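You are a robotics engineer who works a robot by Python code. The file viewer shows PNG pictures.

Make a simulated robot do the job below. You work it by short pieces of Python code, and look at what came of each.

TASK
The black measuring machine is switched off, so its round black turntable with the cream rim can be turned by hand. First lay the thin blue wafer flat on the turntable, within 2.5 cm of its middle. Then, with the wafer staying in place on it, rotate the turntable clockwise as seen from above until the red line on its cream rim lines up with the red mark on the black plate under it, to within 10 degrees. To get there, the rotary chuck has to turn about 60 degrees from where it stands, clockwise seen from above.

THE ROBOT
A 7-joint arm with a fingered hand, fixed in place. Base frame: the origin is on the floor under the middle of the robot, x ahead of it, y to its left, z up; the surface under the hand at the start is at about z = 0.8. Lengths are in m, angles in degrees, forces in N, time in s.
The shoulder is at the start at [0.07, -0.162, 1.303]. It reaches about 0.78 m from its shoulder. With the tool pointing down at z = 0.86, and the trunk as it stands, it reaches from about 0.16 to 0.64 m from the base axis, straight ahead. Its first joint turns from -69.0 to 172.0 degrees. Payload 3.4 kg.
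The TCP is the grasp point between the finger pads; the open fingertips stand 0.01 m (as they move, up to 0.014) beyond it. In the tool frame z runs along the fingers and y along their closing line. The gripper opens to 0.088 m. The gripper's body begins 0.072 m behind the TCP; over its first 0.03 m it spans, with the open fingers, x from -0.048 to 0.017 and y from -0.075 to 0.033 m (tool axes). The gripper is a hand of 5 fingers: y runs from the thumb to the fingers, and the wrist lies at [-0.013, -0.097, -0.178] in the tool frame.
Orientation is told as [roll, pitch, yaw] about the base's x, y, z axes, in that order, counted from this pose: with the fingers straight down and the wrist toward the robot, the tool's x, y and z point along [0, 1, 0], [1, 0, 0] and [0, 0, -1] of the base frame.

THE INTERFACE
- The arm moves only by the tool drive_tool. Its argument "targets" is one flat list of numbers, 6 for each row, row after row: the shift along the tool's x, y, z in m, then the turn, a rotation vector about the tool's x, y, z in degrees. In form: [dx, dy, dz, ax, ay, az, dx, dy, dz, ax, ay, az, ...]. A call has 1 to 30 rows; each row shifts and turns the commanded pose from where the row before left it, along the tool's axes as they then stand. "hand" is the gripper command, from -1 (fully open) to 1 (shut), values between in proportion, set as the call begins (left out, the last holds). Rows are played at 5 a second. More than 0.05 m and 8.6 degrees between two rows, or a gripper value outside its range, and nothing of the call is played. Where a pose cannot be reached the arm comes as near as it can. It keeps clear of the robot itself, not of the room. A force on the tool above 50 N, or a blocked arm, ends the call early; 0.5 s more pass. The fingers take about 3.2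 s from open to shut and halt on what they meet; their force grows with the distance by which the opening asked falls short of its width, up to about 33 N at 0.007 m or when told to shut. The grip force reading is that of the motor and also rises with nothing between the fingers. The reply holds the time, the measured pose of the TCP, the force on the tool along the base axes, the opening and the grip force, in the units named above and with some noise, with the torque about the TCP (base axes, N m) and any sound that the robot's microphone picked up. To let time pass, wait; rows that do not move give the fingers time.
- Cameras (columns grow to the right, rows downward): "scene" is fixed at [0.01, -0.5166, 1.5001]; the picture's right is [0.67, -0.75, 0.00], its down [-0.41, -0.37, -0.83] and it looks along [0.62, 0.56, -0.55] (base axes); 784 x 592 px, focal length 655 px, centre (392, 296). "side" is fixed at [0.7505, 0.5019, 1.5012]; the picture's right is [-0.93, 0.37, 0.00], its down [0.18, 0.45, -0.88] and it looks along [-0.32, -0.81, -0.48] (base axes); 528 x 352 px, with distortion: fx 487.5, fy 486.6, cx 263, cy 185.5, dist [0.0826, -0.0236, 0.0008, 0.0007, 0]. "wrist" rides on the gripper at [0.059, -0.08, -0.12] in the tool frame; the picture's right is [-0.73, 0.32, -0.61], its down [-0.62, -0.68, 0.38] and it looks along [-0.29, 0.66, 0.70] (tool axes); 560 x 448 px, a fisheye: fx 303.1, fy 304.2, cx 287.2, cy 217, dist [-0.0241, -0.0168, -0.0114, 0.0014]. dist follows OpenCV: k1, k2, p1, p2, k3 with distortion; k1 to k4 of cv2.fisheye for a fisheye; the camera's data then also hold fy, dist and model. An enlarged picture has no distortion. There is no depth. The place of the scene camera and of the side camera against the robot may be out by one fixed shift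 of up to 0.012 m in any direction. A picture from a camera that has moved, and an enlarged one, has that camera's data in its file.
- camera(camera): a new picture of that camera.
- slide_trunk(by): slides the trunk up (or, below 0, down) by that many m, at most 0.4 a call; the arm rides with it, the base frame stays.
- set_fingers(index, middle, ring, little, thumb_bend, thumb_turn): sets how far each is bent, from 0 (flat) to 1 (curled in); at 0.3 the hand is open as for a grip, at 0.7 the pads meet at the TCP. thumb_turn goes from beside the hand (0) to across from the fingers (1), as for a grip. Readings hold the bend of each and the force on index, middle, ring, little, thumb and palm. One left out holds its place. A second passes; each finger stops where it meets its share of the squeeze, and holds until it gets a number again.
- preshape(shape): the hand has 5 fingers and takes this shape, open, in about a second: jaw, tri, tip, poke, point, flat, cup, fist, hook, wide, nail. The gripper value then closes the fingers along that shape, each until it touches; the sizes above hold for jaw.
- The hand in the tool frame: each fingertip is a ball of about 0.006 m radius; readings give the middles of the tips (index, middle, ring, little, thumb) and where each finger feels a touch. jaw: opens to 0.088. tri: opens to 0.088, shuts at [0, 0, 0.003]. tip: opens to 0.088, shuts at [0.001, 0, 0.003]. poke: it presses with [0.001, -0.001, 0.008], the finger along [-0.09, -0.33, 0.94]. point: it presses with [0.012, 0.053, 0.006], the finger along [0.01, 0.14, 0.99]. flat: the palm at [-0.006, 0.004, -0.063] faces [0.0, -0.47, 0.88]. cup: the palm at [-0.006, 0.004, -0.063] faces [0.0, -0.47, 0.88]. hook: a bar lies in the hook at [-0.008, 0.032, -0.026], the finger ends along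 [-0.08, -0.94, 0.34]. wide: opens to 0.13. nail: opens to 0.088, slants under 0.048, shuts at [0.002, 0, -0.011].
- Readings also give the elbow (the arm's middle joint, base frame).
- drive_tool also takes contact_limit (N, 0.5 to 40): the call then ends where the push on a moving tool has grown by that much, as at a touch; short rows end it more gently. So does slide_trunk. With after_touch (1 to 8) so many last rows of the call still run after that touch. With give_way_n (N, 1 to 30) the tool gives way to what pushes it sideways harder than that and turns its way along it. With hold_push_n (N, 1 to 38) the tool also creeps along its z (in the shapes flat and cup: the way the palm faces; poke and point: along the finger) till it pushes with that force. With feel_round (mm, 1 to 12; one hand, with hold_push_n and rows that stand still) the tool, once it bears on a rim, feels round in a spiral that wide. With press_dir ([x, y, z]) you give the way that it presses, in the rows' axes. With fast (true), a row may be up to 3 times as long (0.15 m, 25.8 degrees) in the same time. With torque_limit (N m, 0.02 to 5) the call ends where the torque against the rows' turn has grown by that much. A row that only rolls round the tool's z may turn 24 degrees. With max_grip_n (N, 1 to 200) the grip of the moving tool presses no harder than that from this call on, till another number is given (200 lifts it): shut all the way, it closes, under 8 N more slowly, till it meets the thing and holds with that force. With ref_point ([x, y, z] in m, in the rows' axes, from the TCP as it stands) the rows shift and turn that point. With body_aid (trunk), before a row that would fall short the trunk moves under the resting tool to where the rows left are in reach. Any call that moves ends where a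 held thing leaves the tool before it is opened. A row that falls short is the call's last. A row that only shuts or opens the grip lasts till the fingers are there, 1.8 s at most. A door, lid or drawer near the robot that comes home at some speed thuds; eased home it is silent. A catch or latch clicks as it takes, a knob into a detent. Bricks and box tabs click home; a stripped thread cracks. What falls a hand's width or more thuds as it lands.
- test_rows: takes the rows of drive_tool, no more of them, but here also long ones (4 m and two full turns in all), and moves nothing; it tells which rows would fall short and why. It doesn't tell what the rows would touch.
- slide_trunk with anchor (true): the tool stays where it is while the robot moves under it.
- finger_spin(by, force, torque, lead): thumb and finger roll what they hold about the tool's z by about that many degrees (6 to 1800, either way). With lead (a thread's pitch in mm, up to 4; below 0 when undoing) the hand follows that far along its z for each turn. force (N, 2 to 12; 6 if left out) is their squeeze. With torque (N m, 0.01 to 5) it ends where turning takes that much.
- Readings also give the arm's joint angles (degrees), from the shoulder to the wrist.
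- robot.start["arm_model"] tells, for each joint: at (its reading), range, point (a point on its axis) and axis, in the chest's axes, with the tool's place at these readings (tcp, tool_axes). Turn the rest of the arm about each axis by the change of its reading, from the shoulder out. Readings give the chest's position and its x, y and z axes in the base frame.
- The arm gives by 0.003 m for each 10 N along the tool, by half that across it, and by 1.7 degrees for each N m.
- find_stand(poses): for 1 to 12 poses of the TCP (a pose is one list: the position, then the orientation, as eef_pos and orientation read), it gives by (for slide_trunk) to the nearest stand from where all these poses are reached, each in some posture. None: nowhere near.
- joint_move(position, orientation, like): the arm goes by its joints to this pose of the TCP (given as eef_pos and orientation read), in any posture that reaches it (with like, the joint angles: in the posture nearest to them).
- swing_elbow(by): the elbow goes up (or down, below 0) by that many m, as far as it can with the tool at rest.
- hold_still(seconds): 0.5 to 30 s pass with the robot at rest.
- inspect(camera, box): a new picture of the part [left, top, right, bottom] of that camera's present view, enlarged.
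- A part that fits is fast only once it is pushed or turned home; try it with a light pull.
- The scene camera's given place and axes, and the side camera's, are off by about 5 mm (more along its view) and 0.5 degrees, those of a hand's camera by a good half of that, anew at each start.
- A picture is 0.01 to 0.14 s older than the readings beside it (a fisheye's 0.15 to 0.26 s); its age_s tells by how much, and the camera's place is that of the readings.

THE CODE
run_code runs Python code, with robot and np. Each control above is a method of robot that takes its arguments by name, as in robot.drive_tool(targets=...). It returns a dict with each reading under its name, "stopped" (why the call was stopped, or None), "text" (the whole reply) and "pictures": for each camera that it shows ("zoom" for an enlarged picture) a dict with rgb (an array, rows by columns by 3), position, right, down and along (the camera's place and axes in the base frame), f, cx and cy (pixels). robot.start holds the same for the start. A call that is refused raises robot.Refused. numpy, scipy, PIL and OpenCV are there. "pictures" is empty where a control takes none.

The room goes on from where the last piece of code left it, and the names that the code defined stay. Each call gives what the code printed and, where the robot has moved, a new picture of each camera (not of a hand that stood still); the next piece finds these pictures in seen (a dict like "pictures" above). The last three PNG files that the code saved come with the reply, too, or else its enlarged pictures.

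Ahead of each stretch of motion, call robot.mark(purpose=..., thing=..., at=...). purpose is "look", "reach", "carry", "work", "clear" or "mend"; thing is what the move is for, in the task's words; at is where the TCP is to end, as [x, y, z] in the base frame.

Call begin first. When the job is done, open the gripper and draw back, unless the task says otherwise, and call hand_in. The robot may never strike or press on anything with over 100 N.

Request:
begin()

```text
The code runs in /workdir/runs/start0.
t: 0.0
eef_pos: [0.3894, 0.1058, 1.2447]
orientation: [0.1, 0.0, -0.1]
ft_force: [0.3, 0.8, -0.2]
wrist_torque: [-0.02, -0.02, -0.04]
opening: 0.0874
grasp_force: 0.1
shape: jaw
bend: [0.3, 0.3, 0.3, 0.3, 0.3, 0.97]
finger forces: [0.0, 0.0, 0.0, 0.0, 0.0, 0.1]
fingertips: [[0.0053, 0.0496, 0.0019], [-0.0087, 0.0496, 0.0023], [-0.0237, 0.0496, 0.0], [-0.0354, 0.0479, -0.0164], [0.0001, -0.0508, 0.0015]]
joint angles: [136.0, 2.8, -105.9, 114.4, -88.0, 72.3, -69.9]
elbow: [0.2898, -0.1469, 1.5192]
trunk travel left (down, up): [-0.789, 0.151]
chest position: [-0.0007, -0.0007, 1.3032]
chest axes: [[1.0, -0.0002, -0.0006], [0.0002, 1.0, 0.0006], [0.0006, -0.0006, 1.0]]
at 0 s; pictures: scene, wrist, side
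```

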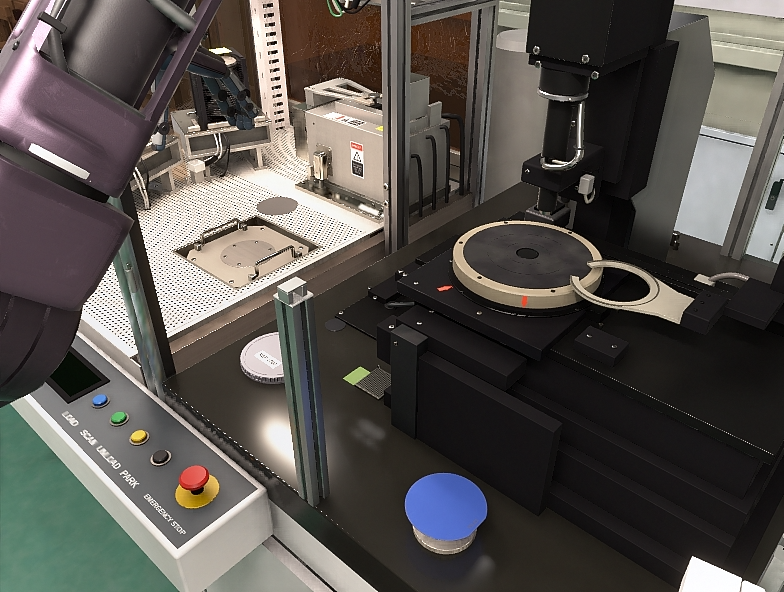

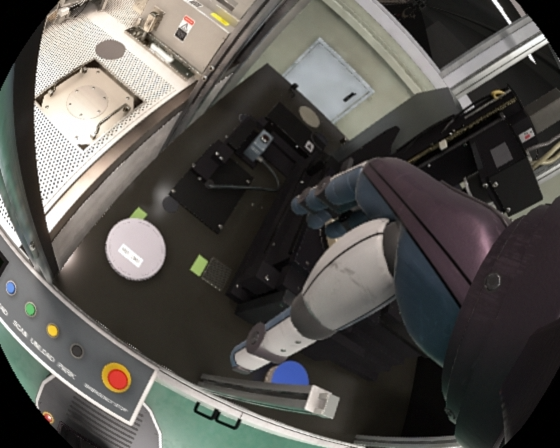

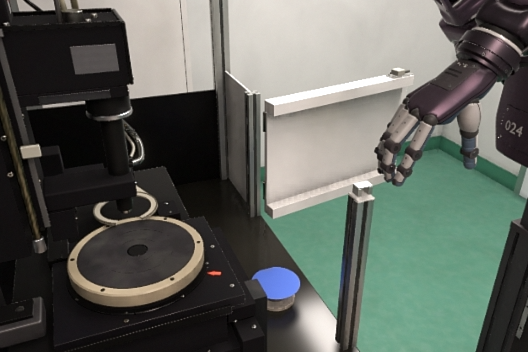

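```python
from PIL import Image
print(robot.start.keys())
print(robot.start['arm_model'])
for k,p in robot.start['pictures'].items():
    print(k,{a:b for a,b in p.items() if a!='rgb'})
Z={}
Z['s_w']=robot.inspect(camera='scene',box=[380,455,520,565])['pictures']['zoom']
Z['d_w']=robot.inspect(camera='side',box=[230,255,320,320])['pictures']['zoom']
Z['s_t']=robot.inspect(camera='scene',box=[420,185,640,345])['pictures']['zoom']
for k,p in Z.items():
    print(k,p['rgb'].shape,{a:b for a,b in p.items() if a!='rgb'})
    Image.fromarray(p['rgb']).save(k+'.png')
```

```text
dict_keys(['stopped', 'text', 't', 'eef_pos', 'orientation', 'ft_force', 'wrist_torque', 'opening', 'grasp_force', 'shape', 'bend', 'finger forces', 'fingertips', 'joint angles', 'elbow', 'trunk travel left (down, up)', 'chest position', 'chest axes', 'pictures', 'arm_model'])
{'at': [135.99, 2.75, -105.91, 114.37, -88.03, 72.27, -69.85], 'range': [[-66.0, 170.0], [-23.0, 147.0], [-147.0, 147.0], [2.0, 144.0], [-164.0, 164.0], [-81.0, 81.0], [-172.0, 172.0]], 'point': [[0.0693, -0.0944, 0.0001], [0.0693, -0.1609, 0.0001], [0.1335, -0.1653, 0.0668], [0.2901, -0.1482, 0.2177], [0.3043, -0.0634, 0.1977], [0.2906, 0.0954, 0.1196], [0.3238, 0.0954, 0.0757]], 'axis': [[0.0, -1.0, 0.0006], [0.7196, -0.0004, -0.6944], [0.6936, -0.0476, 0.7188], [-0.6829, 0.2742, 0.6771], [-0.0773, 0.8946, -0.4402], [-0.7494, -0.3433, -0.5661], [0.6028, -0.0001, -0.7979]], 'slides': [False, False, False, False, False, False, False], 'tcp': [0.3877, 0.108, -0.0581], 'tool_axes': [[0.001, 1.0, 0.0006], [1.0, -0.001, 0.0012], [0.0012, 0.0006, -1.0]]}
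scene {'position': array([ 0.01  , -0.5166,  1.5001]), 'right': array([ 0.6659, -0.7461,  0.    ]), 'down': array([-0.4119, -0.3677, -0.8337]), 'along': array([ 0.622 ,  0.5552, -0.5522]), 'f': 655.1, 'cx': 392.0, 'cy': 296.0, 'age_s': 0.06}
wrist {'position': array([0.3087, 0.1652, 1.3643]), 'right': array([ 0.3221, -0.7265,  0.607 ]), 'down': array([-0.6819, -0.6227, -0.3836]), 'along': array([ 0.6567, -0.2904, -0.696 ]), 'f': 303.1, 'cx': 287.2, 'cy': 217.0, 'fy': 304.2, 'dist': array([-0.0241, -0.0168, -0.0114,  0.0014]), 'model': 'fisheye', 'age_s': 0.194}
side {'position': array([0.7505, 0.5019, 1.5012]), 'right': array([-0.9303,  0.3668,  0.    ]), 'down': array([ 0.1769,  0.4487, -0.876 ]), 'along': array([-0.3213, -0.8149, -0.4823]), 'f': 487.5, 'cx': 263.0, 'cy': 185.5, 'fy': 486.6, 'dist': array([ 0.0826, -0.0236,  0.0008,  0.0007,  0.    ]), 'model': 'radial', 'age_s': 0.055}
s_w (592, 784, 3) {'position': array([ 0.01  , -0.5166,  1.5001]), 'right': array([ 0.6659, -0.7461,  0.    ]), 'down': array([-0.4119, -0.3677, -0.8337]), 'along': array([ 0.622 ,  0.5552, -0.5522]), 'f': 3525.7, 'cx': 79.9, 'cy': -855.7, 'age_s': 0.06}
d_w (354, 528, 3) {'position': array([0.7505, 0.5019, 1.5012]), 'right': array([-0.9303,  0.3668,  0.    ]), 'down': array([ 0.1769,  0.4487, -0.876 ]), 'along': array([-0.3213, -0.8149, -0.4823]), 'f': 2676.5, 'cx': 198.5, 'cy': -381.0, 'age_s': 0.055}
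s_t (592, 784, 3) {'position': array([ 0.01  , -0.5166,  1.5001]), 'right': array([ 0.6659, -0.7461,  0.    ]), 'down': array([-0.4119, -0.3677, -0.8337]), 'along': array([ 0.622 ,  0.5552, -0.5522]), 'f': 2334.6, 'cx': -99.8, 'cy': 406.5, 'age_s': 0.06}
at 0 s; pictures: s_w.png, d_w.png, s_t.png
```

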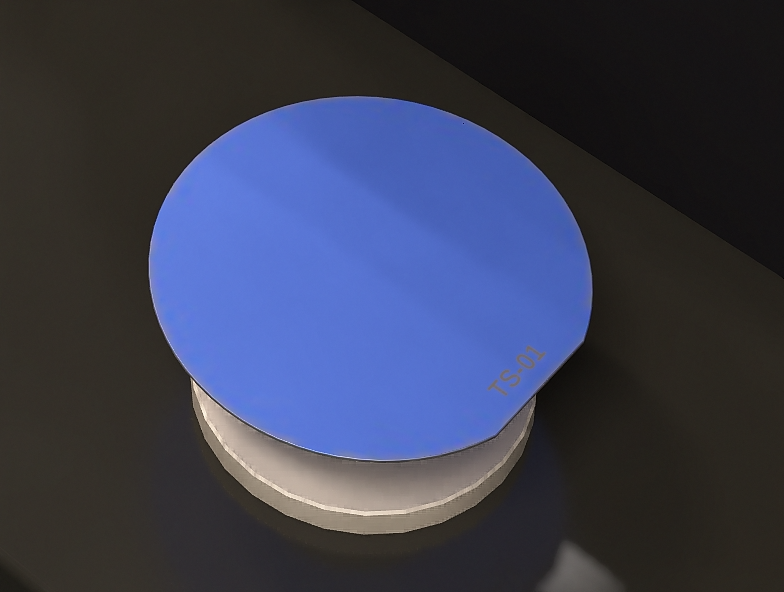

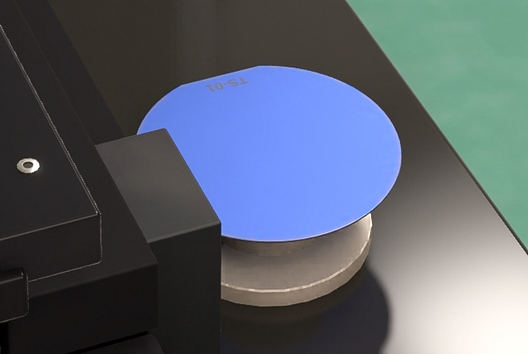

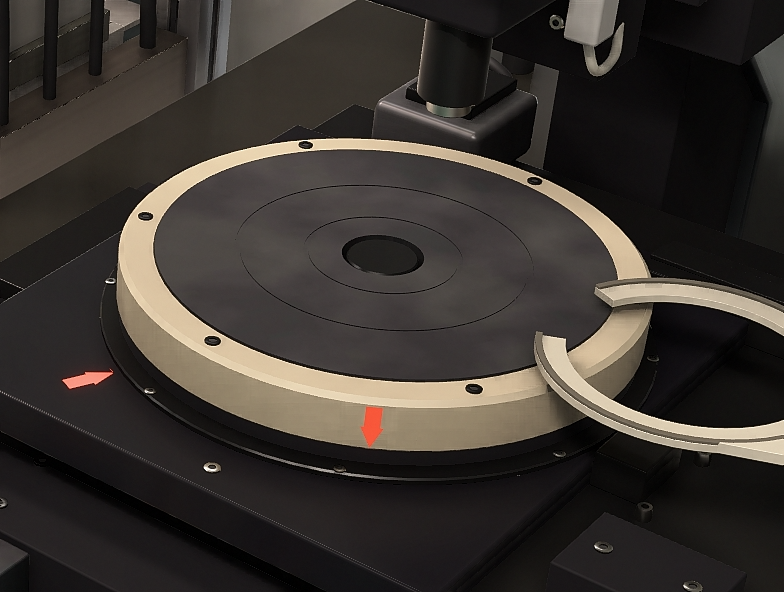

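```python
Z['d_t']=robot.inspect(camera='side',box=[40,165,250,325])['pictures']['zoom']
Z['s_m']=robot.inspect(camera='scene',box=[440,0,784,350])['pictures']['zoom']
Z['d_m']=robot.inspect(camera='side',box=[0,0,270,240])['pictures']['zoom']
def gam(im,g=0.55): return (255*(im/255.)**g).astype(np.uint8)
for k in ['d_t','s_m','d_m']:
    p=Z[k]
    print(k,p['rgb'].shape,{a:b for a,b in p.items() if a in('f','cx','cy')})
    im=Image.fromarray(gam(p['rgb']))
    if k[0]=='d': im=im.resize((im.width*2,im.height*2),Image.LANCZOS)
    im.save(k+'.png')
```

```text
d_t (354, 528, 3) {'f': 1083.8, 'cx': 522.6, 'cy': 45.6}
s_m (592, 784, 3) {'f': 1108.1, 'cx': 121.0, 'cy': 500.7}
d_m (354, 528, 3) {'f': 724.0, 'cx': 408.5, 'cy': 273.1}
at 0 s; pictures: d_t.png, s_m.png, d_m.png
```

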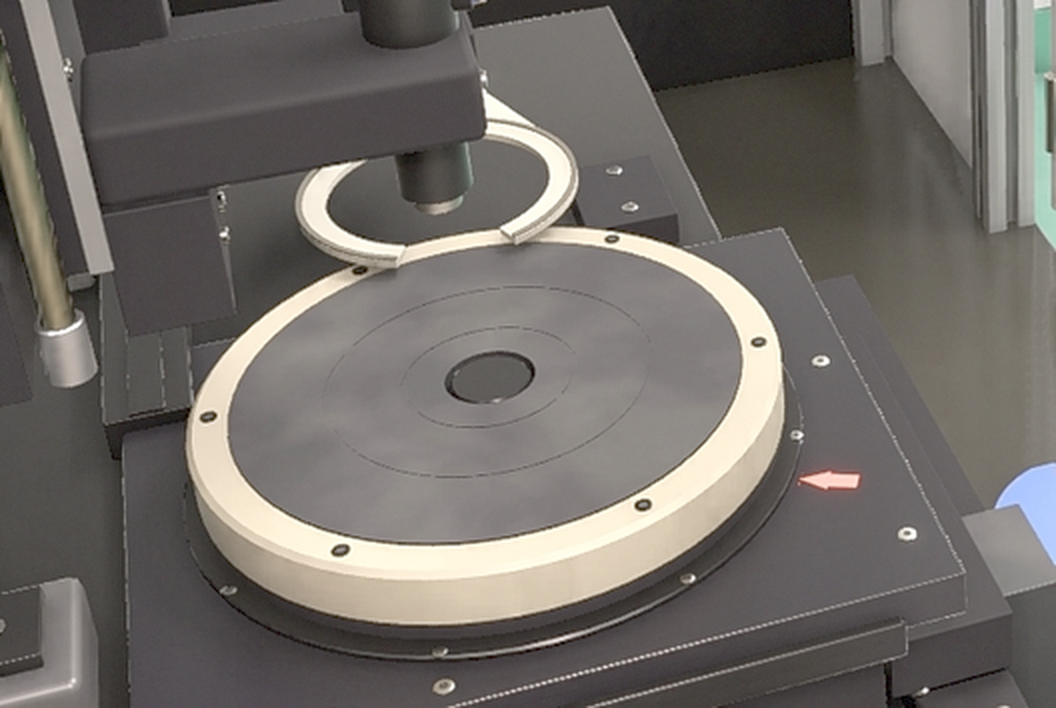

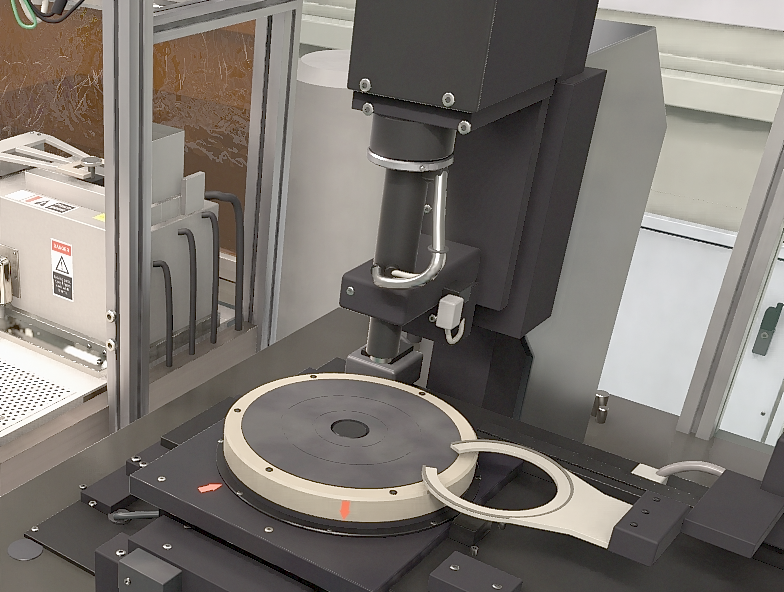

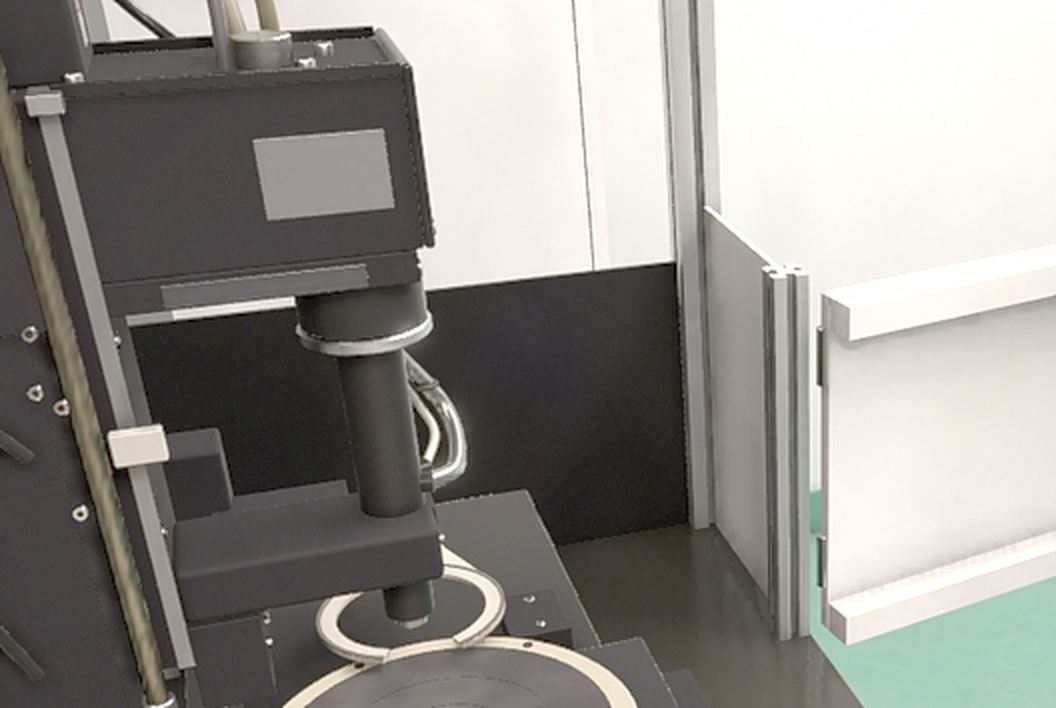

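```python
import cv2
from scipy.spatial.transform import Rotation as R
from scipy.optimize import least_squares
S0=robot.start['pictures']
def ray(p,u,v):
    fy=p.get('fy',p['f'])
    K=np.array([[p['f'],0,p['cx']],[0,fy,p['cy']],[0,0,1.]])
    if p.get('model')=='fisheye':
        x,y=cv2.fisheye.undistortPoints(np.array([[[u,v]]],float),K,np.array(p['dist'],float))[0,0]
    elif p.get('model')=='radial':
        x,y=cv2.undistortPoints(np.array([[[u,v]]],float),K,np.array(p['dist'],float))[0,0]
    else: x,y=(u-p['cx'])/p['f'],(v-p['cy'])/fy
    d=x*np.array(p['right'])+y*np.array(p['down'])+np.array(p['along'])
    return np.array(p['position']),d/np.linalg.norm(d)
def proj(p,P):
    P=np.atleast_2d(P)-p['position']
    c=np.stack([P@p['right'],P@p['down'],P@p['along']],1)
    fy=p.get('fy',p['f'])
    K=np.array([[p['f'],0,p['cx']],[0,fy,p['cy']],[0,0,1.]])
    if p.get('model')=='fisheye':
        return cv2.fisheye.projectPoints(c[None],np.zeros(3),np.zeros(3),K,np.array(p['dist'],float))[0][0]
    d=np.array(p['dist'],float) if p.get('model')=='radial' else np.zeros(5)
    return cv2.projectPoints(c,np.zeros(3),np.zeros(3),K,d)[0][:,0]
def tri(*obs):
    A=np.zeros((3,3));b=np.zeros(3);rs=[]
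    for p,u,v in obs:
        o,d=ray(p,u,v);M=np.eye(3)-np.outer(d,d);A+=M;b+=M@o;rs.append((o,M))
    X=np.linalg.solve(A,b)
    return X,[float(np.linalg.norm(M@(X-o))) for o,M in rs]
def onz(p,u,v,z):
    o,d=ray(p,u,v);return o+d*(z-o[2])/d[2]
np.set_printoptions(precision=4,suppress=True,linewidth=150)
st,dt=Z['s_t'],Z['d_t']
pts={'centre':((383,254),(490,377)),
's1':((212,341),(759,342)),'s2':((145,216),(643,505)),'s3':((306,145),(340,550)),'s4':((535,181),(208,416)),'s6':((474,388),(612,239)),
'mark_tip':((114,371),(799,480)),'mark_tail':((66,384),(859,481)),'plate screw':((211,467),(821,361)),
'fork1':((538,333),(515,236)),'fork2':((596,287),(398,260)),'lens':((448,112),(438,208))}
for k,(a,b) in pts.items():
    print(k,*tri((st,*a),(dt,b[0]/2-.25,b[1]/2-.25)))
sw,dw=Z['s_w'],Z['d_w']
print('flat1',*tri((sw,585,341),(dw,181,85)))
print('flat2',*tri((sw,495,436),(dw,258,66)))
print('post top',*tri((S0['scene'],292,286),(S0['side'],362,185)))
def bluecont(p):
    im=p['rgb'].astype(int)
    m=((im[...,2]-im[...,0]>45)&(im[...,2]>110)).astype(np.uint8)
    cs,_=cv2.findContours(m,cv2.RETR_EXTERNAL,cv2.CHAIN_APPROX_NONE)
    return max(cs,key=len)[:,0].astype(float)
def circ(P):
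    f=lambda x:np.linalg.norm(P[:,:2]-x[:2],axis=1)-x[2]
    c=P[:,:2].mean(0)
    r=least_squares(f,[*c,np.linalg.norm(P[:,:2]-c,axis=1).mean()],loss='cauchy',f_scale=0.0003)
    return r.x,np.median(np.abs(r.fun))
for z in [0.81,0.82,0.83,0.84,0.85]:
    print(z,[circ(np.array([onz(p,u,v,z) for u,v in bluecont(p)[::4]])) for p in (sw,dw)])
```

```text
centre [ 0.708  -0.1369  1.0551] [0.0032852533415810062, 0.0032852533415810847]
s1 [ 0.6157 -0.1234  1.054 ] [0.0027217576540701036, 0.002721757654070294]
s2 [ 0.6734 -0.0501  1.0545] [0.002952838465169419, 0.002952838465169506]
s3 [ 0.7654 -0.064   1.0546] [0.0034028686496124978, 0.003402868649612482]
s4 [ 0.7999 -0.1507  1.0546] [0.0034439799488404127, 0.0034439799488401746]
s6 [ 0.6504 -0.2101  1.0541] [0.002962231957986172, 0.0029622319579861475]
mark_tip [ 0.615  -0.0813  1.0236] [0.0029443618432689355, 0.0029443618432689208]
mark_tail [ 0.5959 -0.0732  1.0235] [0.00299880015221346, 0.002998800152213621]
plate screw [ 0.588  -0.1454  1.0235] [0.00266675830229371, 0.0026667583022937135]
fork1 [ 0.6857 -0.2141  1.0617] [0.0032000772804342656, 0.0032000772804342686]
fork2 [ 0.7287 -0.214   1.0615] [0.003318933751811731, 0.0033189337518111203]
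lens [ 0.7152 -0.1519  1.1171] [0.0032963507845881236, 0.0032963507845879176]
flat1 [ 0.4591 -0.2624  0.8469] [0.0026978375664292354, 0.0026978375664292184]
flat2 [ 0.4266 -0.2621  0.8466] [0.002219526803104067, 0.002219526803104043]
post top [ 0.3646 -0.0609  1.1361] [0.0009032605703747842, 0.00090326057037475]
0.81 [(array([ 0.4701, -0.1988,  0.0528]), np.float64(0.00010137687355409736)), (array([ 0.4236, -0.2534,  0.0523]), np.float64(0.00021199055802946162))]
0.82 [(array([ 0.4634, -0.2034,  0.052 ]), np.float64(9.964150822523721e-05)), (array([ 0.4283, -0.2424,  0.0515]), np.float64(0.0002091622077941037))]
0.83 [(array([ 0.4567, -0.208 ,  0.0512]), np.float64(9.816836938052187e-05)), (array([ 0.433 , -0.2315,  0.0508]), np.float64(0.00020583097059997946))]
0.84 [(array([ 0.4501, -0.2126,  0.0505]), np.float64(9.681677655547921e-05)), (array([ 0.4377, -0.2206,  0.05  ]), np.float64(0.00020243227226251354))]
0.85 [(array([ 0.4434, -0.2172,  0.0497]), np.float64(9.506342477442337e-05)), (array([ 0.4425, -0.2097,  0.0493]), np.float64(0.00019903189059199827))]
at 0 s; pictures: none, as the robot has not moved
```

```python
Z['s_h']=robot.inspect(camera='scene',box=[110,20,290,170])['pictures']['zoom']
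Z['d_h']=robot.inspect(camera='side',box=[350,70,510,200])['pictures']['zoom']
R0=np.array([[0,1,0],[1,0,0],[0,0,-1.]]).T
def Rof(o): return R.from_euler('xyz',o,degrees=True).as_matrix()@R0
def tips(r): return np.array(r['eef_pos'])+np.array(r['fingertips'])@Rof(r['orientation']).T
def draw(p,P,name,s=1,g=0.6,rad=None):
    im=cv2.resize(gam(p['rgb'],g),None,fx=s,fy=s,interpolation=cv2.INTER_CUBIC)
    if P is not None:
      for X,q in zip(np.atleast_2d(P),proj(p,P)):
        c=tuple(int(round(((a+.5)*s-.5)*16)) for a in q)
        cv2.circle(im,c,24,(0,255,0),-1,cv2.LINE_AA,4)
        if rad: cv2.circle(im,c,int(16*s*rad*p['f']/((X-p['position'])@p['along'])),(255,0,0),1,cv2.LINE_AA,4)
    Image.fromarray(im).save(name)
T=tips(robot.start);print(T)
draw(Z['s_h'],T,'a.png',1,rad=.006);draw(Z['d_h'],T,'b.png',2,rad=.006);draw(S0['wrist'],np.vstack([T,[[0.443,-0.215,0.845],[0.3646,-0.0609,1.1361]]]),'c.png',2)
```

```text
[[0.439  0.111  1.2428]
 [0.439  0.097  1.2424]
 [0.439  0.082  1.2447]
 [0.4372 0.0703 1.261 ]
 [0.3386 0.106  1.2432]]
at 0 s; pictures: a.png, b.png, c.png
```

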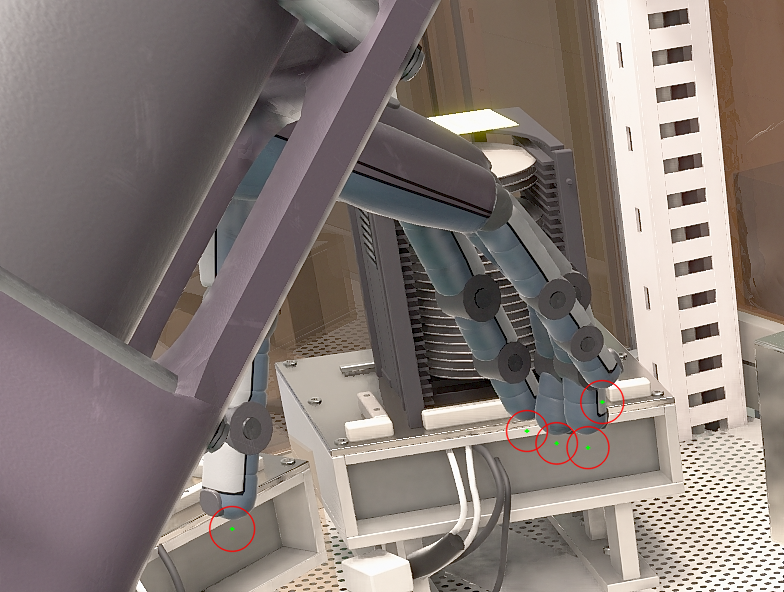

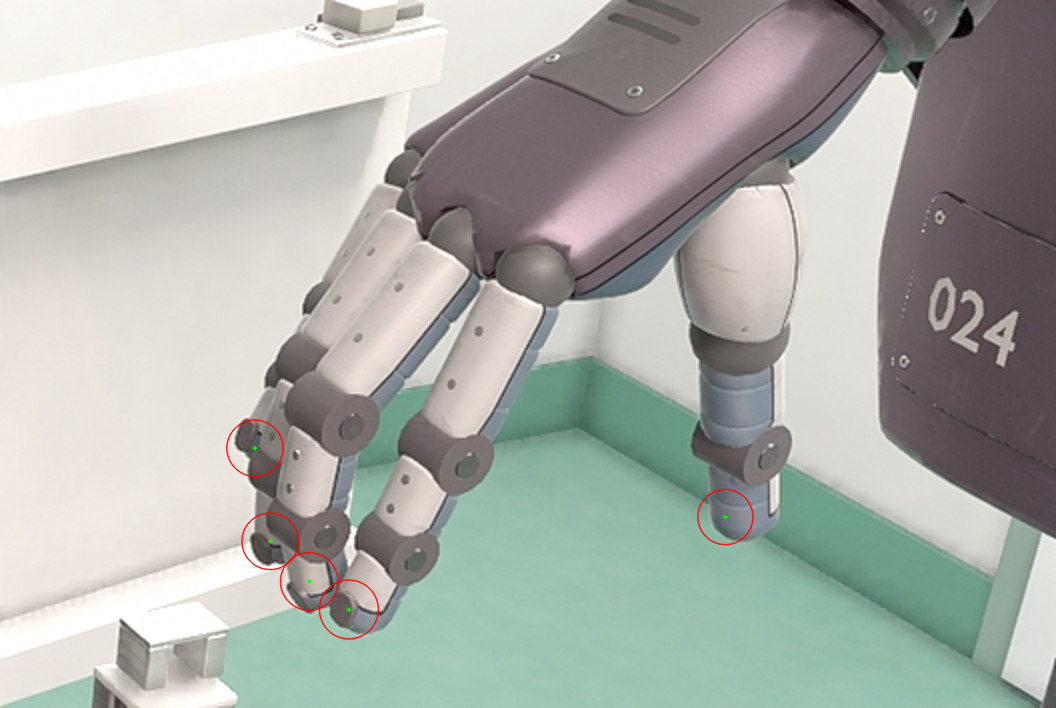

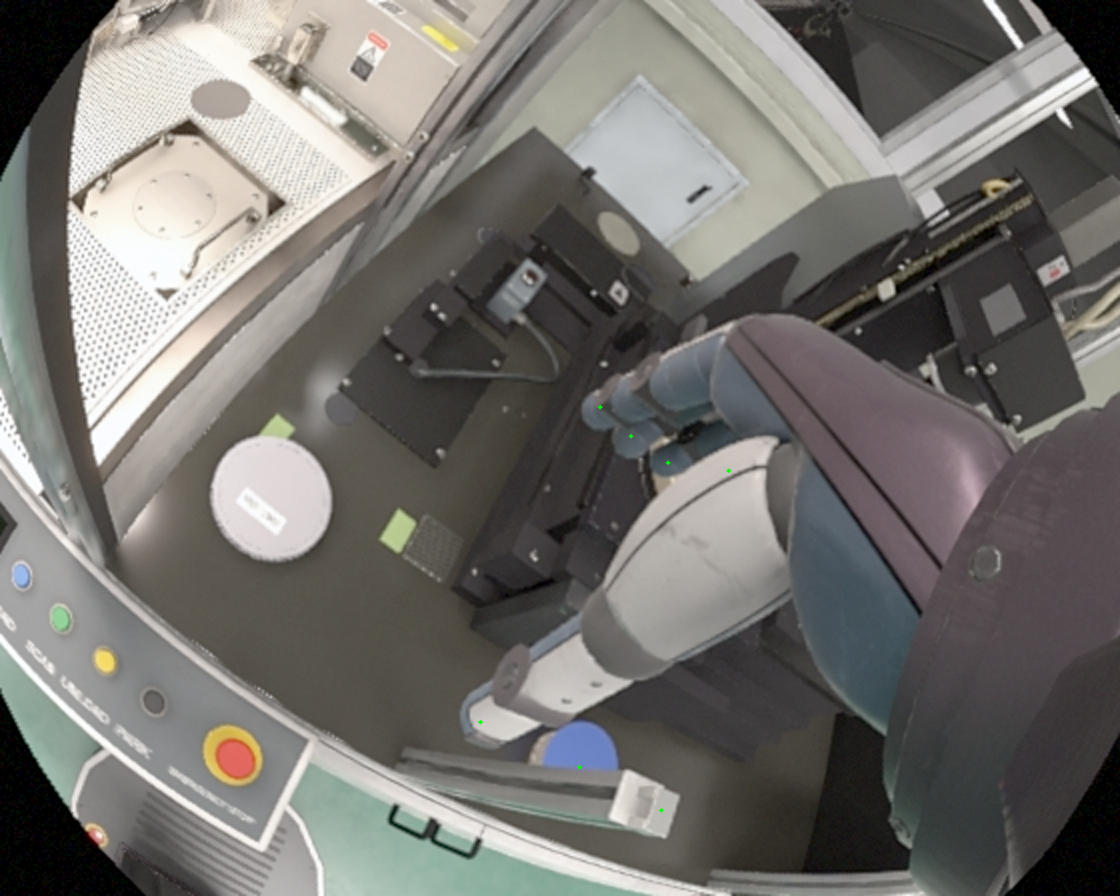

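```python
Z['w_w']=robot.inspect(camera='wrist',box=[255,345,350,425])['pictures']['zoom']
Z['s_p']=robot.inspect(camera='scene',box=[230,265,400,405])['pictures']['zoom']
Z['w_g']=robot.inspect(camera='wrist',box=[95,170,260,310])['pictures']['zoom']
draw(Z['w_w'],None,'a.png',2);draw(Z['s_p'],None,'b.png',1.5);draw(Z['w_g'],None,'c.png',2)
print({a:b for a,b in Z['w_w'].items() if a!='rgb'})
```

```text
{'position': array([0.3087, 0.1652, 1.3643]), 'right': array([ 0.3221, -0.7265,  0.607 ]), 'down': array([-0.6819, -0.6227, -0.3836]), 'along': array([ 0.6567, -0.2904, -0.696 ]), 'f': 1388.8, 'cx': 191.0, 'cy': -625.9, 'age_s': 0.194}
at 0 s; pictures: a.png, b.png, c.png
```

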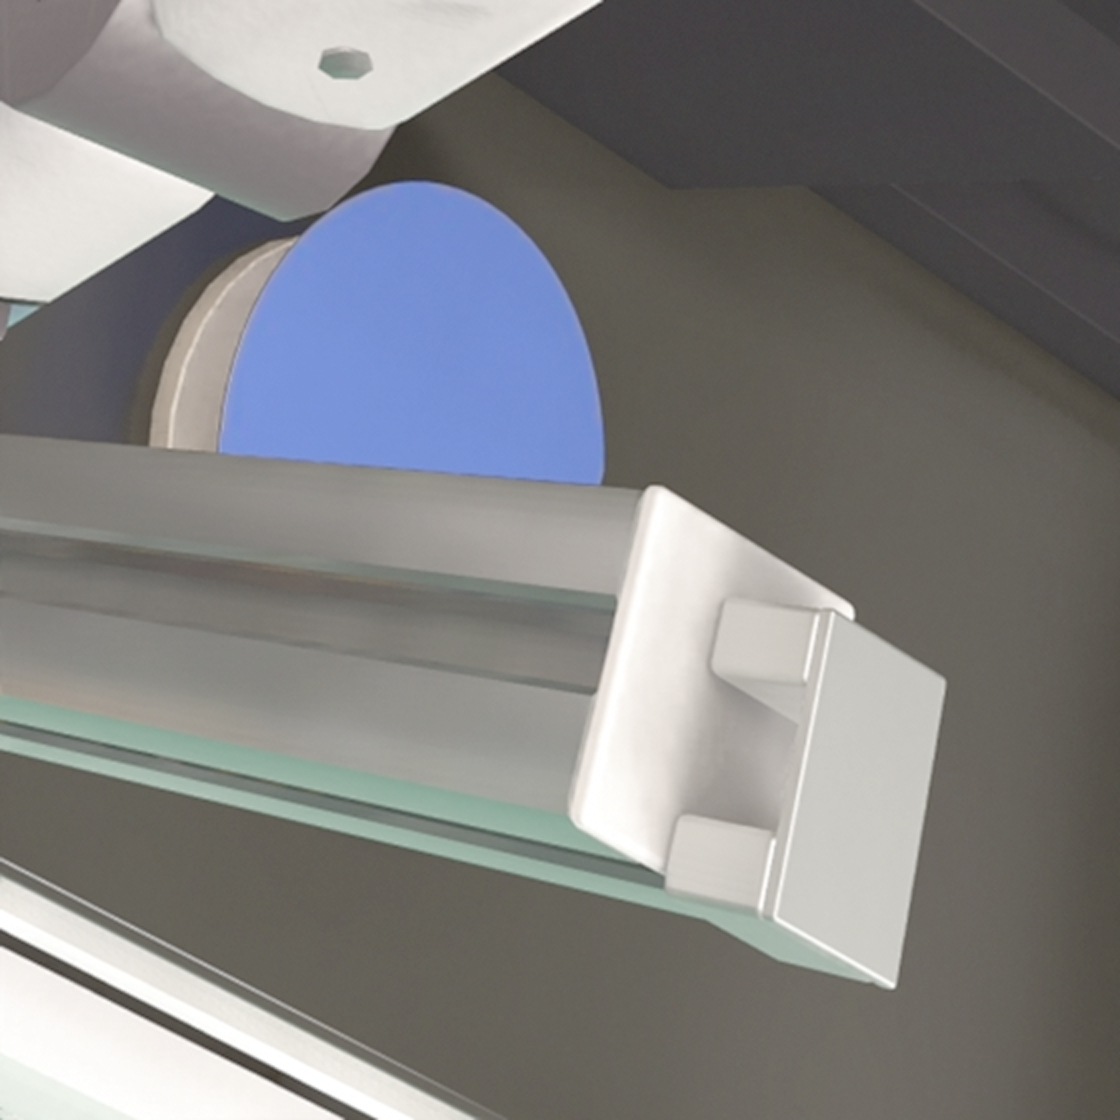

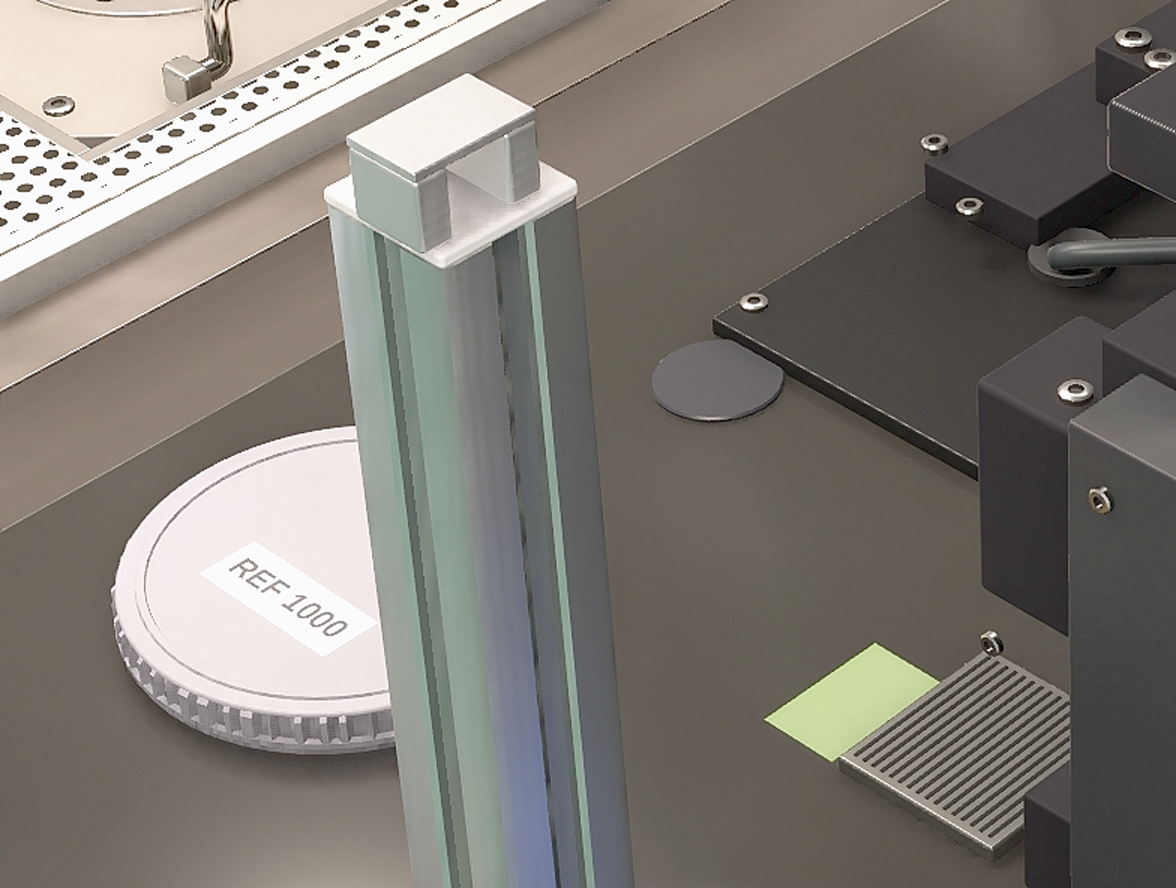

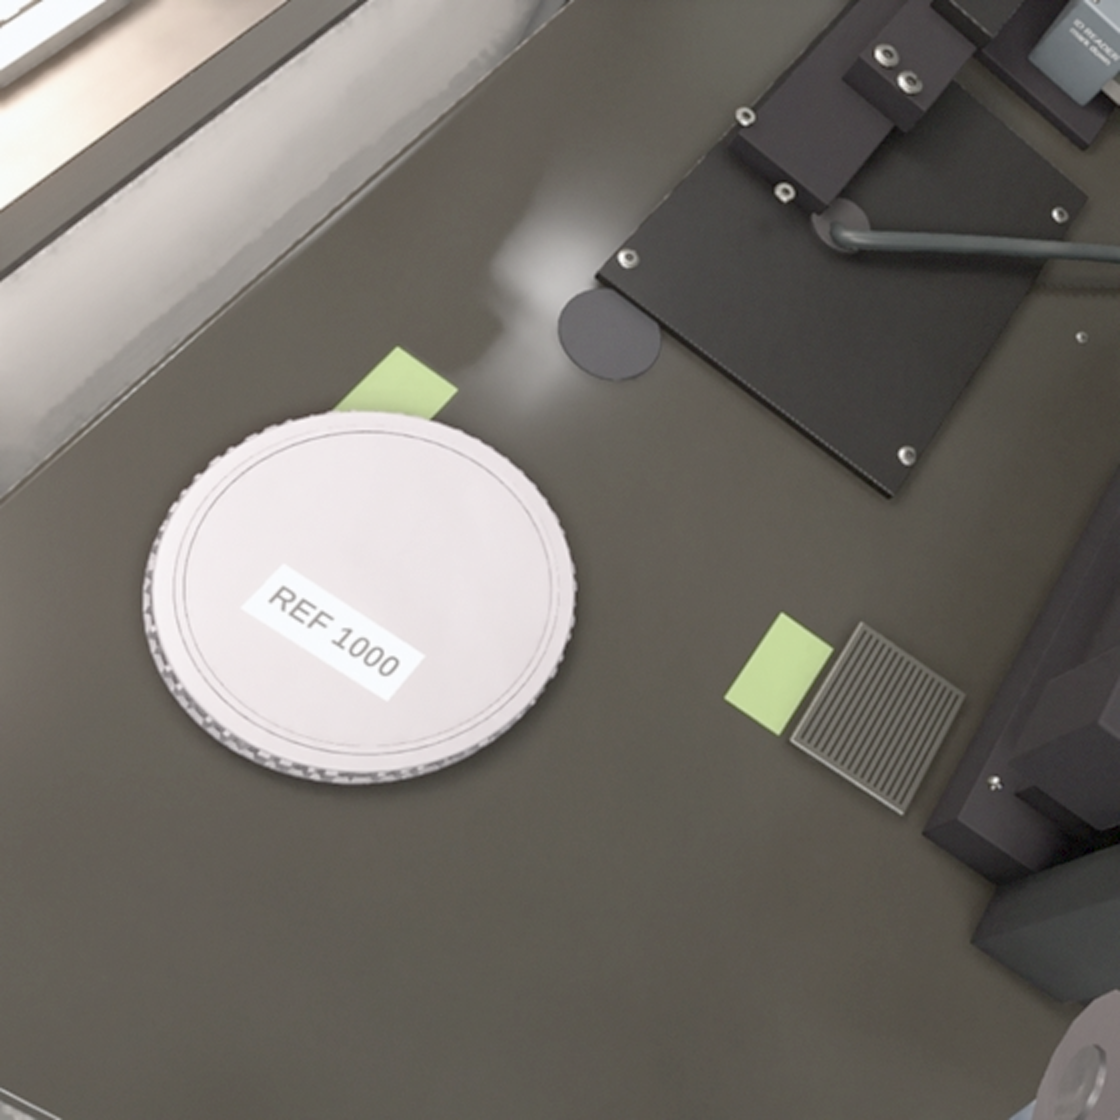

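```python
Z['d_p']=robot.inspect(camera='side',box=[335,140,425,205])['pictures']['zoom']
Z['w_f']=robot.inspect(camera='wrist',box=[215,180,400,385])['pictures']['zoom']
draw(Z['d_p'],T,'a.png',2,rad=.006);draw(Z['w_f'],T,'b.png',2,rad=.006)
Z['s_h2']=robot.inspect(camera='scene',box=[140,85,275,160])['pictures']['zoom']
draw(Z['s_h2'],T,'c.png',1.5,rad=.006)
```

```text
at 0 s; pictures: a.png, b.png, c.png
```

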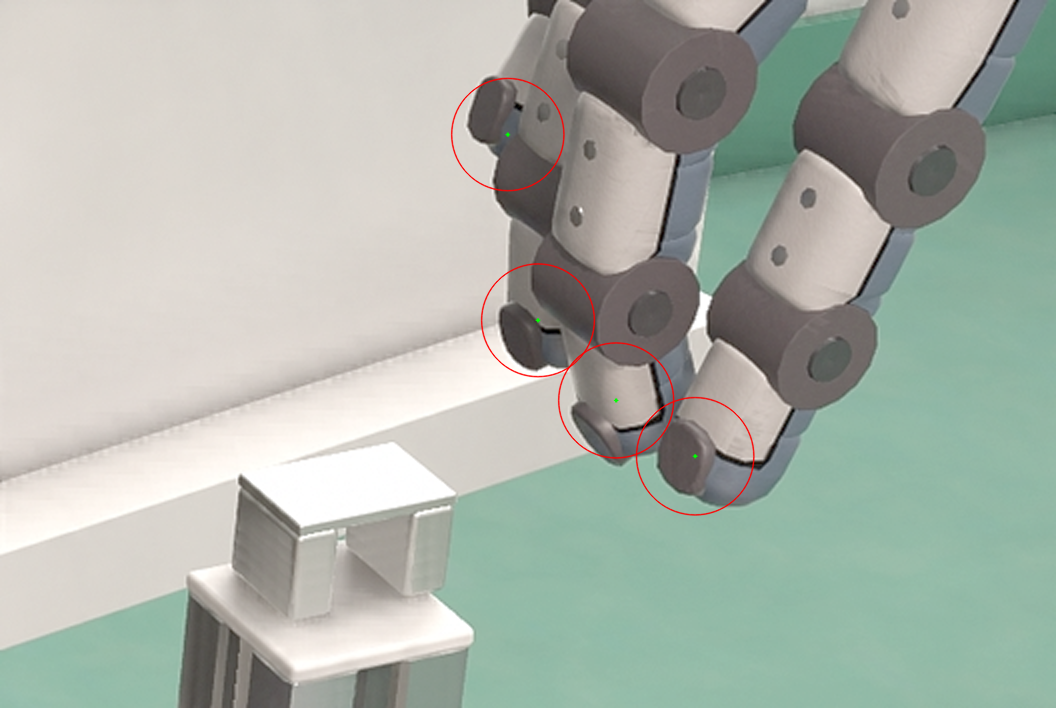

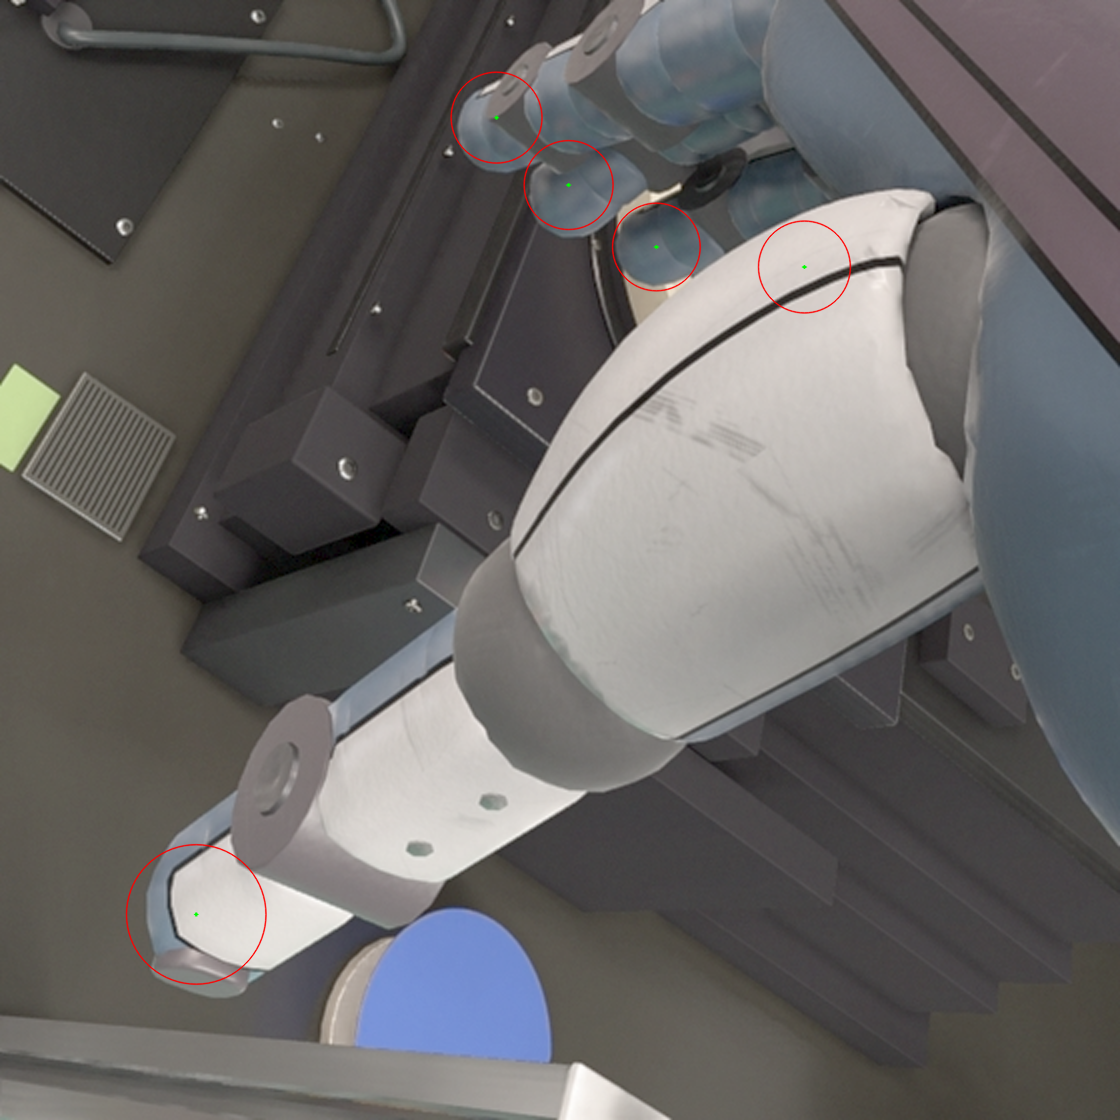

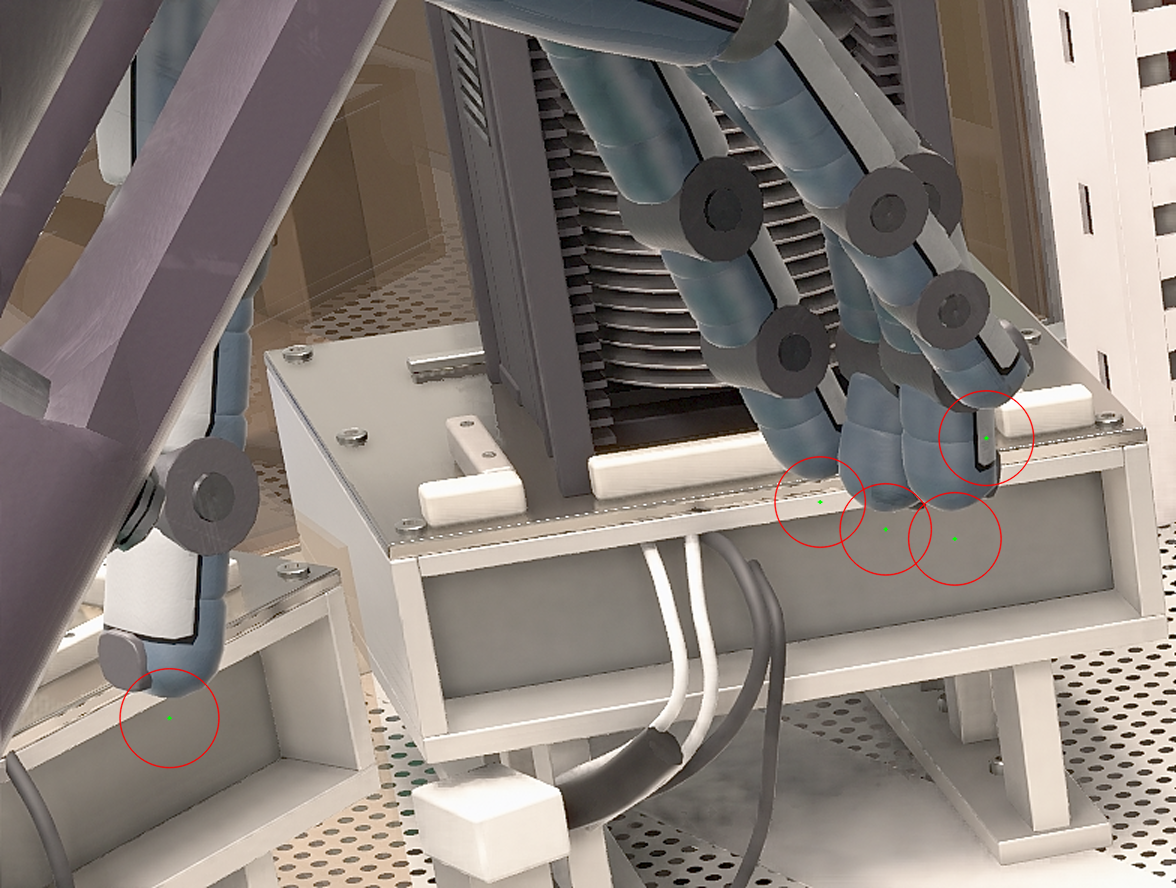

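```python
def U(u,v,s): return ((u+.5)/s-.5,(v+.5)/s-.5)
OBS={}   # name -> list of (cam, pic, u, v)
def add(n,cam,p,u,v,s=1): OBS.setdefault(n,[]).append((cam,p,*U(u,v,s)))
for k,(a,b) in pts.items():
    if k in('lens','fork1','fork2','centre'):continue
    add(k,'s',st,*a);add(k,'d',dt,*b,2)
add('f1','s',sw,585,341);add('f1','d',dw,181,85);add('f2','s',sw,495,436);add('f2','d',dw,258,66)
for n,a,b,c in [('p++',(469,73),(300,527),(833,611)),('p+-',(536,111),(238,475),(946,681)),('p--',(416,177),(394,443),(894,989)),('p-+',(347,139),(456,494),(775,917))]:
    add(n,'s',Z['s_p'],*a,1.5);add(n,'d',Z['d_p'],*b,2);add(n,'w',Z['w_w'],*c,2)
for n,a,c in [('g1',(765,719),(725,698)),('g2',(875,643),(782,612)),('sc1',(754,301),(628,258)),('sc2',(934,143),(745,116)),('sc3',(969,206),(785,191)),('sc4',(1133,37),(885,54)),('l1',(201,574),(241,607)),('l2',(253,541),(284,564)),('l3',(324,657),(388,701))]:
    add(n,'s',Z['s_p'],*a,1.5);add(n,'w',Z['w_g'],*c,2)
add('sc5','s',Z['s_p'],1075,390,1.5);add('sc5','w',Z['w_f'],347,467,2)
add('sc6','d',dt,907,534,2);add('sc6','w',Z['w_f'],535,396,2)
KN=[] # known points
for i,uv in [(0,(815,432)),(1,(884,464)),(2,(950,464)),(4,(168,643))]: KN.append(('s',Z['s_h2'],*U(*uv,1.5),T[i],0.001))
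KN.append(('d',Z['d_p'],*U(727,450,2),T[0],0.001));KN.append(('d',Z['d_p'],*U(627,403,2),T[1],0.0015));KN.append(('d',Z['d_h'],*U(742,510,2),T[4],0.0015))
for i,uv in [(0,(500,127)),(1,(570,192)),(2,(658,250))]: KN.append(('w',Z['w_f'],*U(*uv,2),T[i],0.001))
def corr(cam,p,x):
    i='sdw'.index(cam);t=x[6*i:6*i+3];r=x[6*i+3:6*i+6]
    A=np.stack([p['right'],p['down'],p['along']],1)
    q=dict(p);q['position']=p['position']+A@t
    A2=A@R.from_rotvec(r).as_matrix()
    q['right'],q['down'],q['along']=A2.T
    return q
def wedge(p,keep=None,n=40):
    c=bluecont(p)
    P=np.array([onz(p,u,v,0.84) for u,v in c]);cc,_=circ(P)
    ok=np.abs(np.linalg.norm(P[:,:2]-cc[:2],axis=1)-cc[2])<0.0005
    c=c[ok];return c[np.linspace(0,len(c)-1,n).astype(int)]
WE=[('s',sw,wedge(sw)),('d',dw,wedge(dw)),('w',Z['w_w'],wedge(Z['w_w']))]
def BA():
    names=list(OBS)
    X0=np.array([tri(*[o[1:] for o in OBS[n]])[0] for n in names])
    As=np.stack([S0['scene'][k] for k in('right','down','along')],1);Ad=np.stack([S0['side'][k] for k in('right','down','along')],1)
    def res(x):
        out=[];sh=x[18:21];W=x[21:25];X=x[25:].reshape(-1,3)
        out+=list((x[0:3]-As.T@sh)/[.004,.004,.007])+list((x[6:9]-Ad.T@sh)/[.004,.004,.007])+list(sh/.006)+list(x[12:15]/.0022)
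        out+=list(x[3:6]/.007)+list(x[9:12]/.007)+list(x[15:18]/.004)
        for n,P in zip(names,X):
            for cam,p,u,v in OBS[n]:
                o,d=ray(corr(cam,p,x),u,v);out+=list(np.cross(P-o,d)/(.0007 if cam=='w' else .0003))
        for cam,p,u,v,P,s in KN:
            o,d=ray(corr(cam,p,x),u,v);out+=list(np.cross(P-o,d)/s)
        for cam,p,c in WE:
            q=corr(cam,p,x)
            out+=[(np.linalg.norm(onz(q,u,v,W[2])[:2]-W[:2])-W[3])/.0015 for u,v in c]
        return np.array(out)
    r=least_squares(res,np.r_[np.zeros(21),0.443,-0.215,0.845,0.05,X0.ravel()],loss='soft_l1',x_scale=.001)
    sd=np.sqrt(np.diag(np.linalg.inv(r.jac.T@r.jac)))
    print('cost',r.cost,len(r.fun),'max',np.abs(r.fun).max());print(r.x[:18].reshape(3,6),r.x[18:21]);print('wafer',r.x[21:25],sd[21:25])
    return r.x,dict(zip(names,r.x[25:].reshape(-1,3)))
CX,PT=BA()
for k,v in PT.items():print(k,v)
```

```text
cost 8.611876713859038 333 max 2.040478507933032
[[ 0.0034  0.005   0.0015 -0.004  -0.0037 -0.0028]
 [ 0.0008  0.0003  0.0061  0.0001 -0.0036  0.0018]
 [-0.0011 -0.0014 -0.0045 -0.0031  0.0011  0.0028]] [-0.0009 -0.0033 -0.0028]
wafer [ 0.4415 -0.2204  0.8425  0.0496] [0.0019 0.0025 0.0029 0.0004]
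s1 [ 0.6136 -0.1282  1.0491]
s2 [ 0.671  -0.0549  1.0493]
s3 [ 0.7632 -0.0681  1.0494]
s4 [ 0.798  -0.1543  1.0498]
s6 [ 0.6488 -0.2143  1.0495]
mark_tip [ 0.6127 -0.0863  1.0184]
mark_tail [ 0.5936 -0.0784  1.0184]
plate screw [ 0.5861 -0.1503  1.0186]
f1 [ 0.4579 -0.2678  0.8423]
f2 [ 0.4254 -0.2676  0.842 ]
p++ [ 0.3744 -0.0585  1.1327]
p+- [ 0.3744 -0.0752  1.1325]
p-- [ 0.3486 -0.0754  1.1325]
p-+ [ 0.3486 -0.0588  1.1325]
g1 [0.5527 0.0736 0.802 ]
g2 [0.5927 0.0739 0.802 ]
sc1 [0.6721 0.1996 0.8092]
sc2 [0.7508 0.203  0.8238]
sc3 [0.733  0.172  0.8241]
sc4 [0.8106 0.1773 0.8438]
l1 [0.4852 0.2129 0.8141]
l2 [0.5022 0.2126 0.8152]
l3 [0.4848 0.1626 0.8147]
sc5 [ 0.5621 -0.0234  0.9479]
sc6 [ 0.5866 -0.0459  1.0182]
at 0 s; pictures: none, as the robot has not moved
```

```python
Z['s_o']=robot.inspect(camera='scene',box=[490,40,640,235])['pictures']['zoom']
Z['d_o']=robot.inspect(camera='side',box=[30,75,170,220])['pictures']['zoom']
Z['s_b']=robot.inspect(camera='scene',box=[340,290,700,592])['pictures']['zoom']
draw(Z['s_o'],None,'a.png',2,g=.5);draw(Z['d_o'],None,'b.png',3,g=.5);draw(Z['s_b'],None,'c.png',1.5,g=.45)
```

```text
at 0 s; pictures: a.png, b.png, c.png
```

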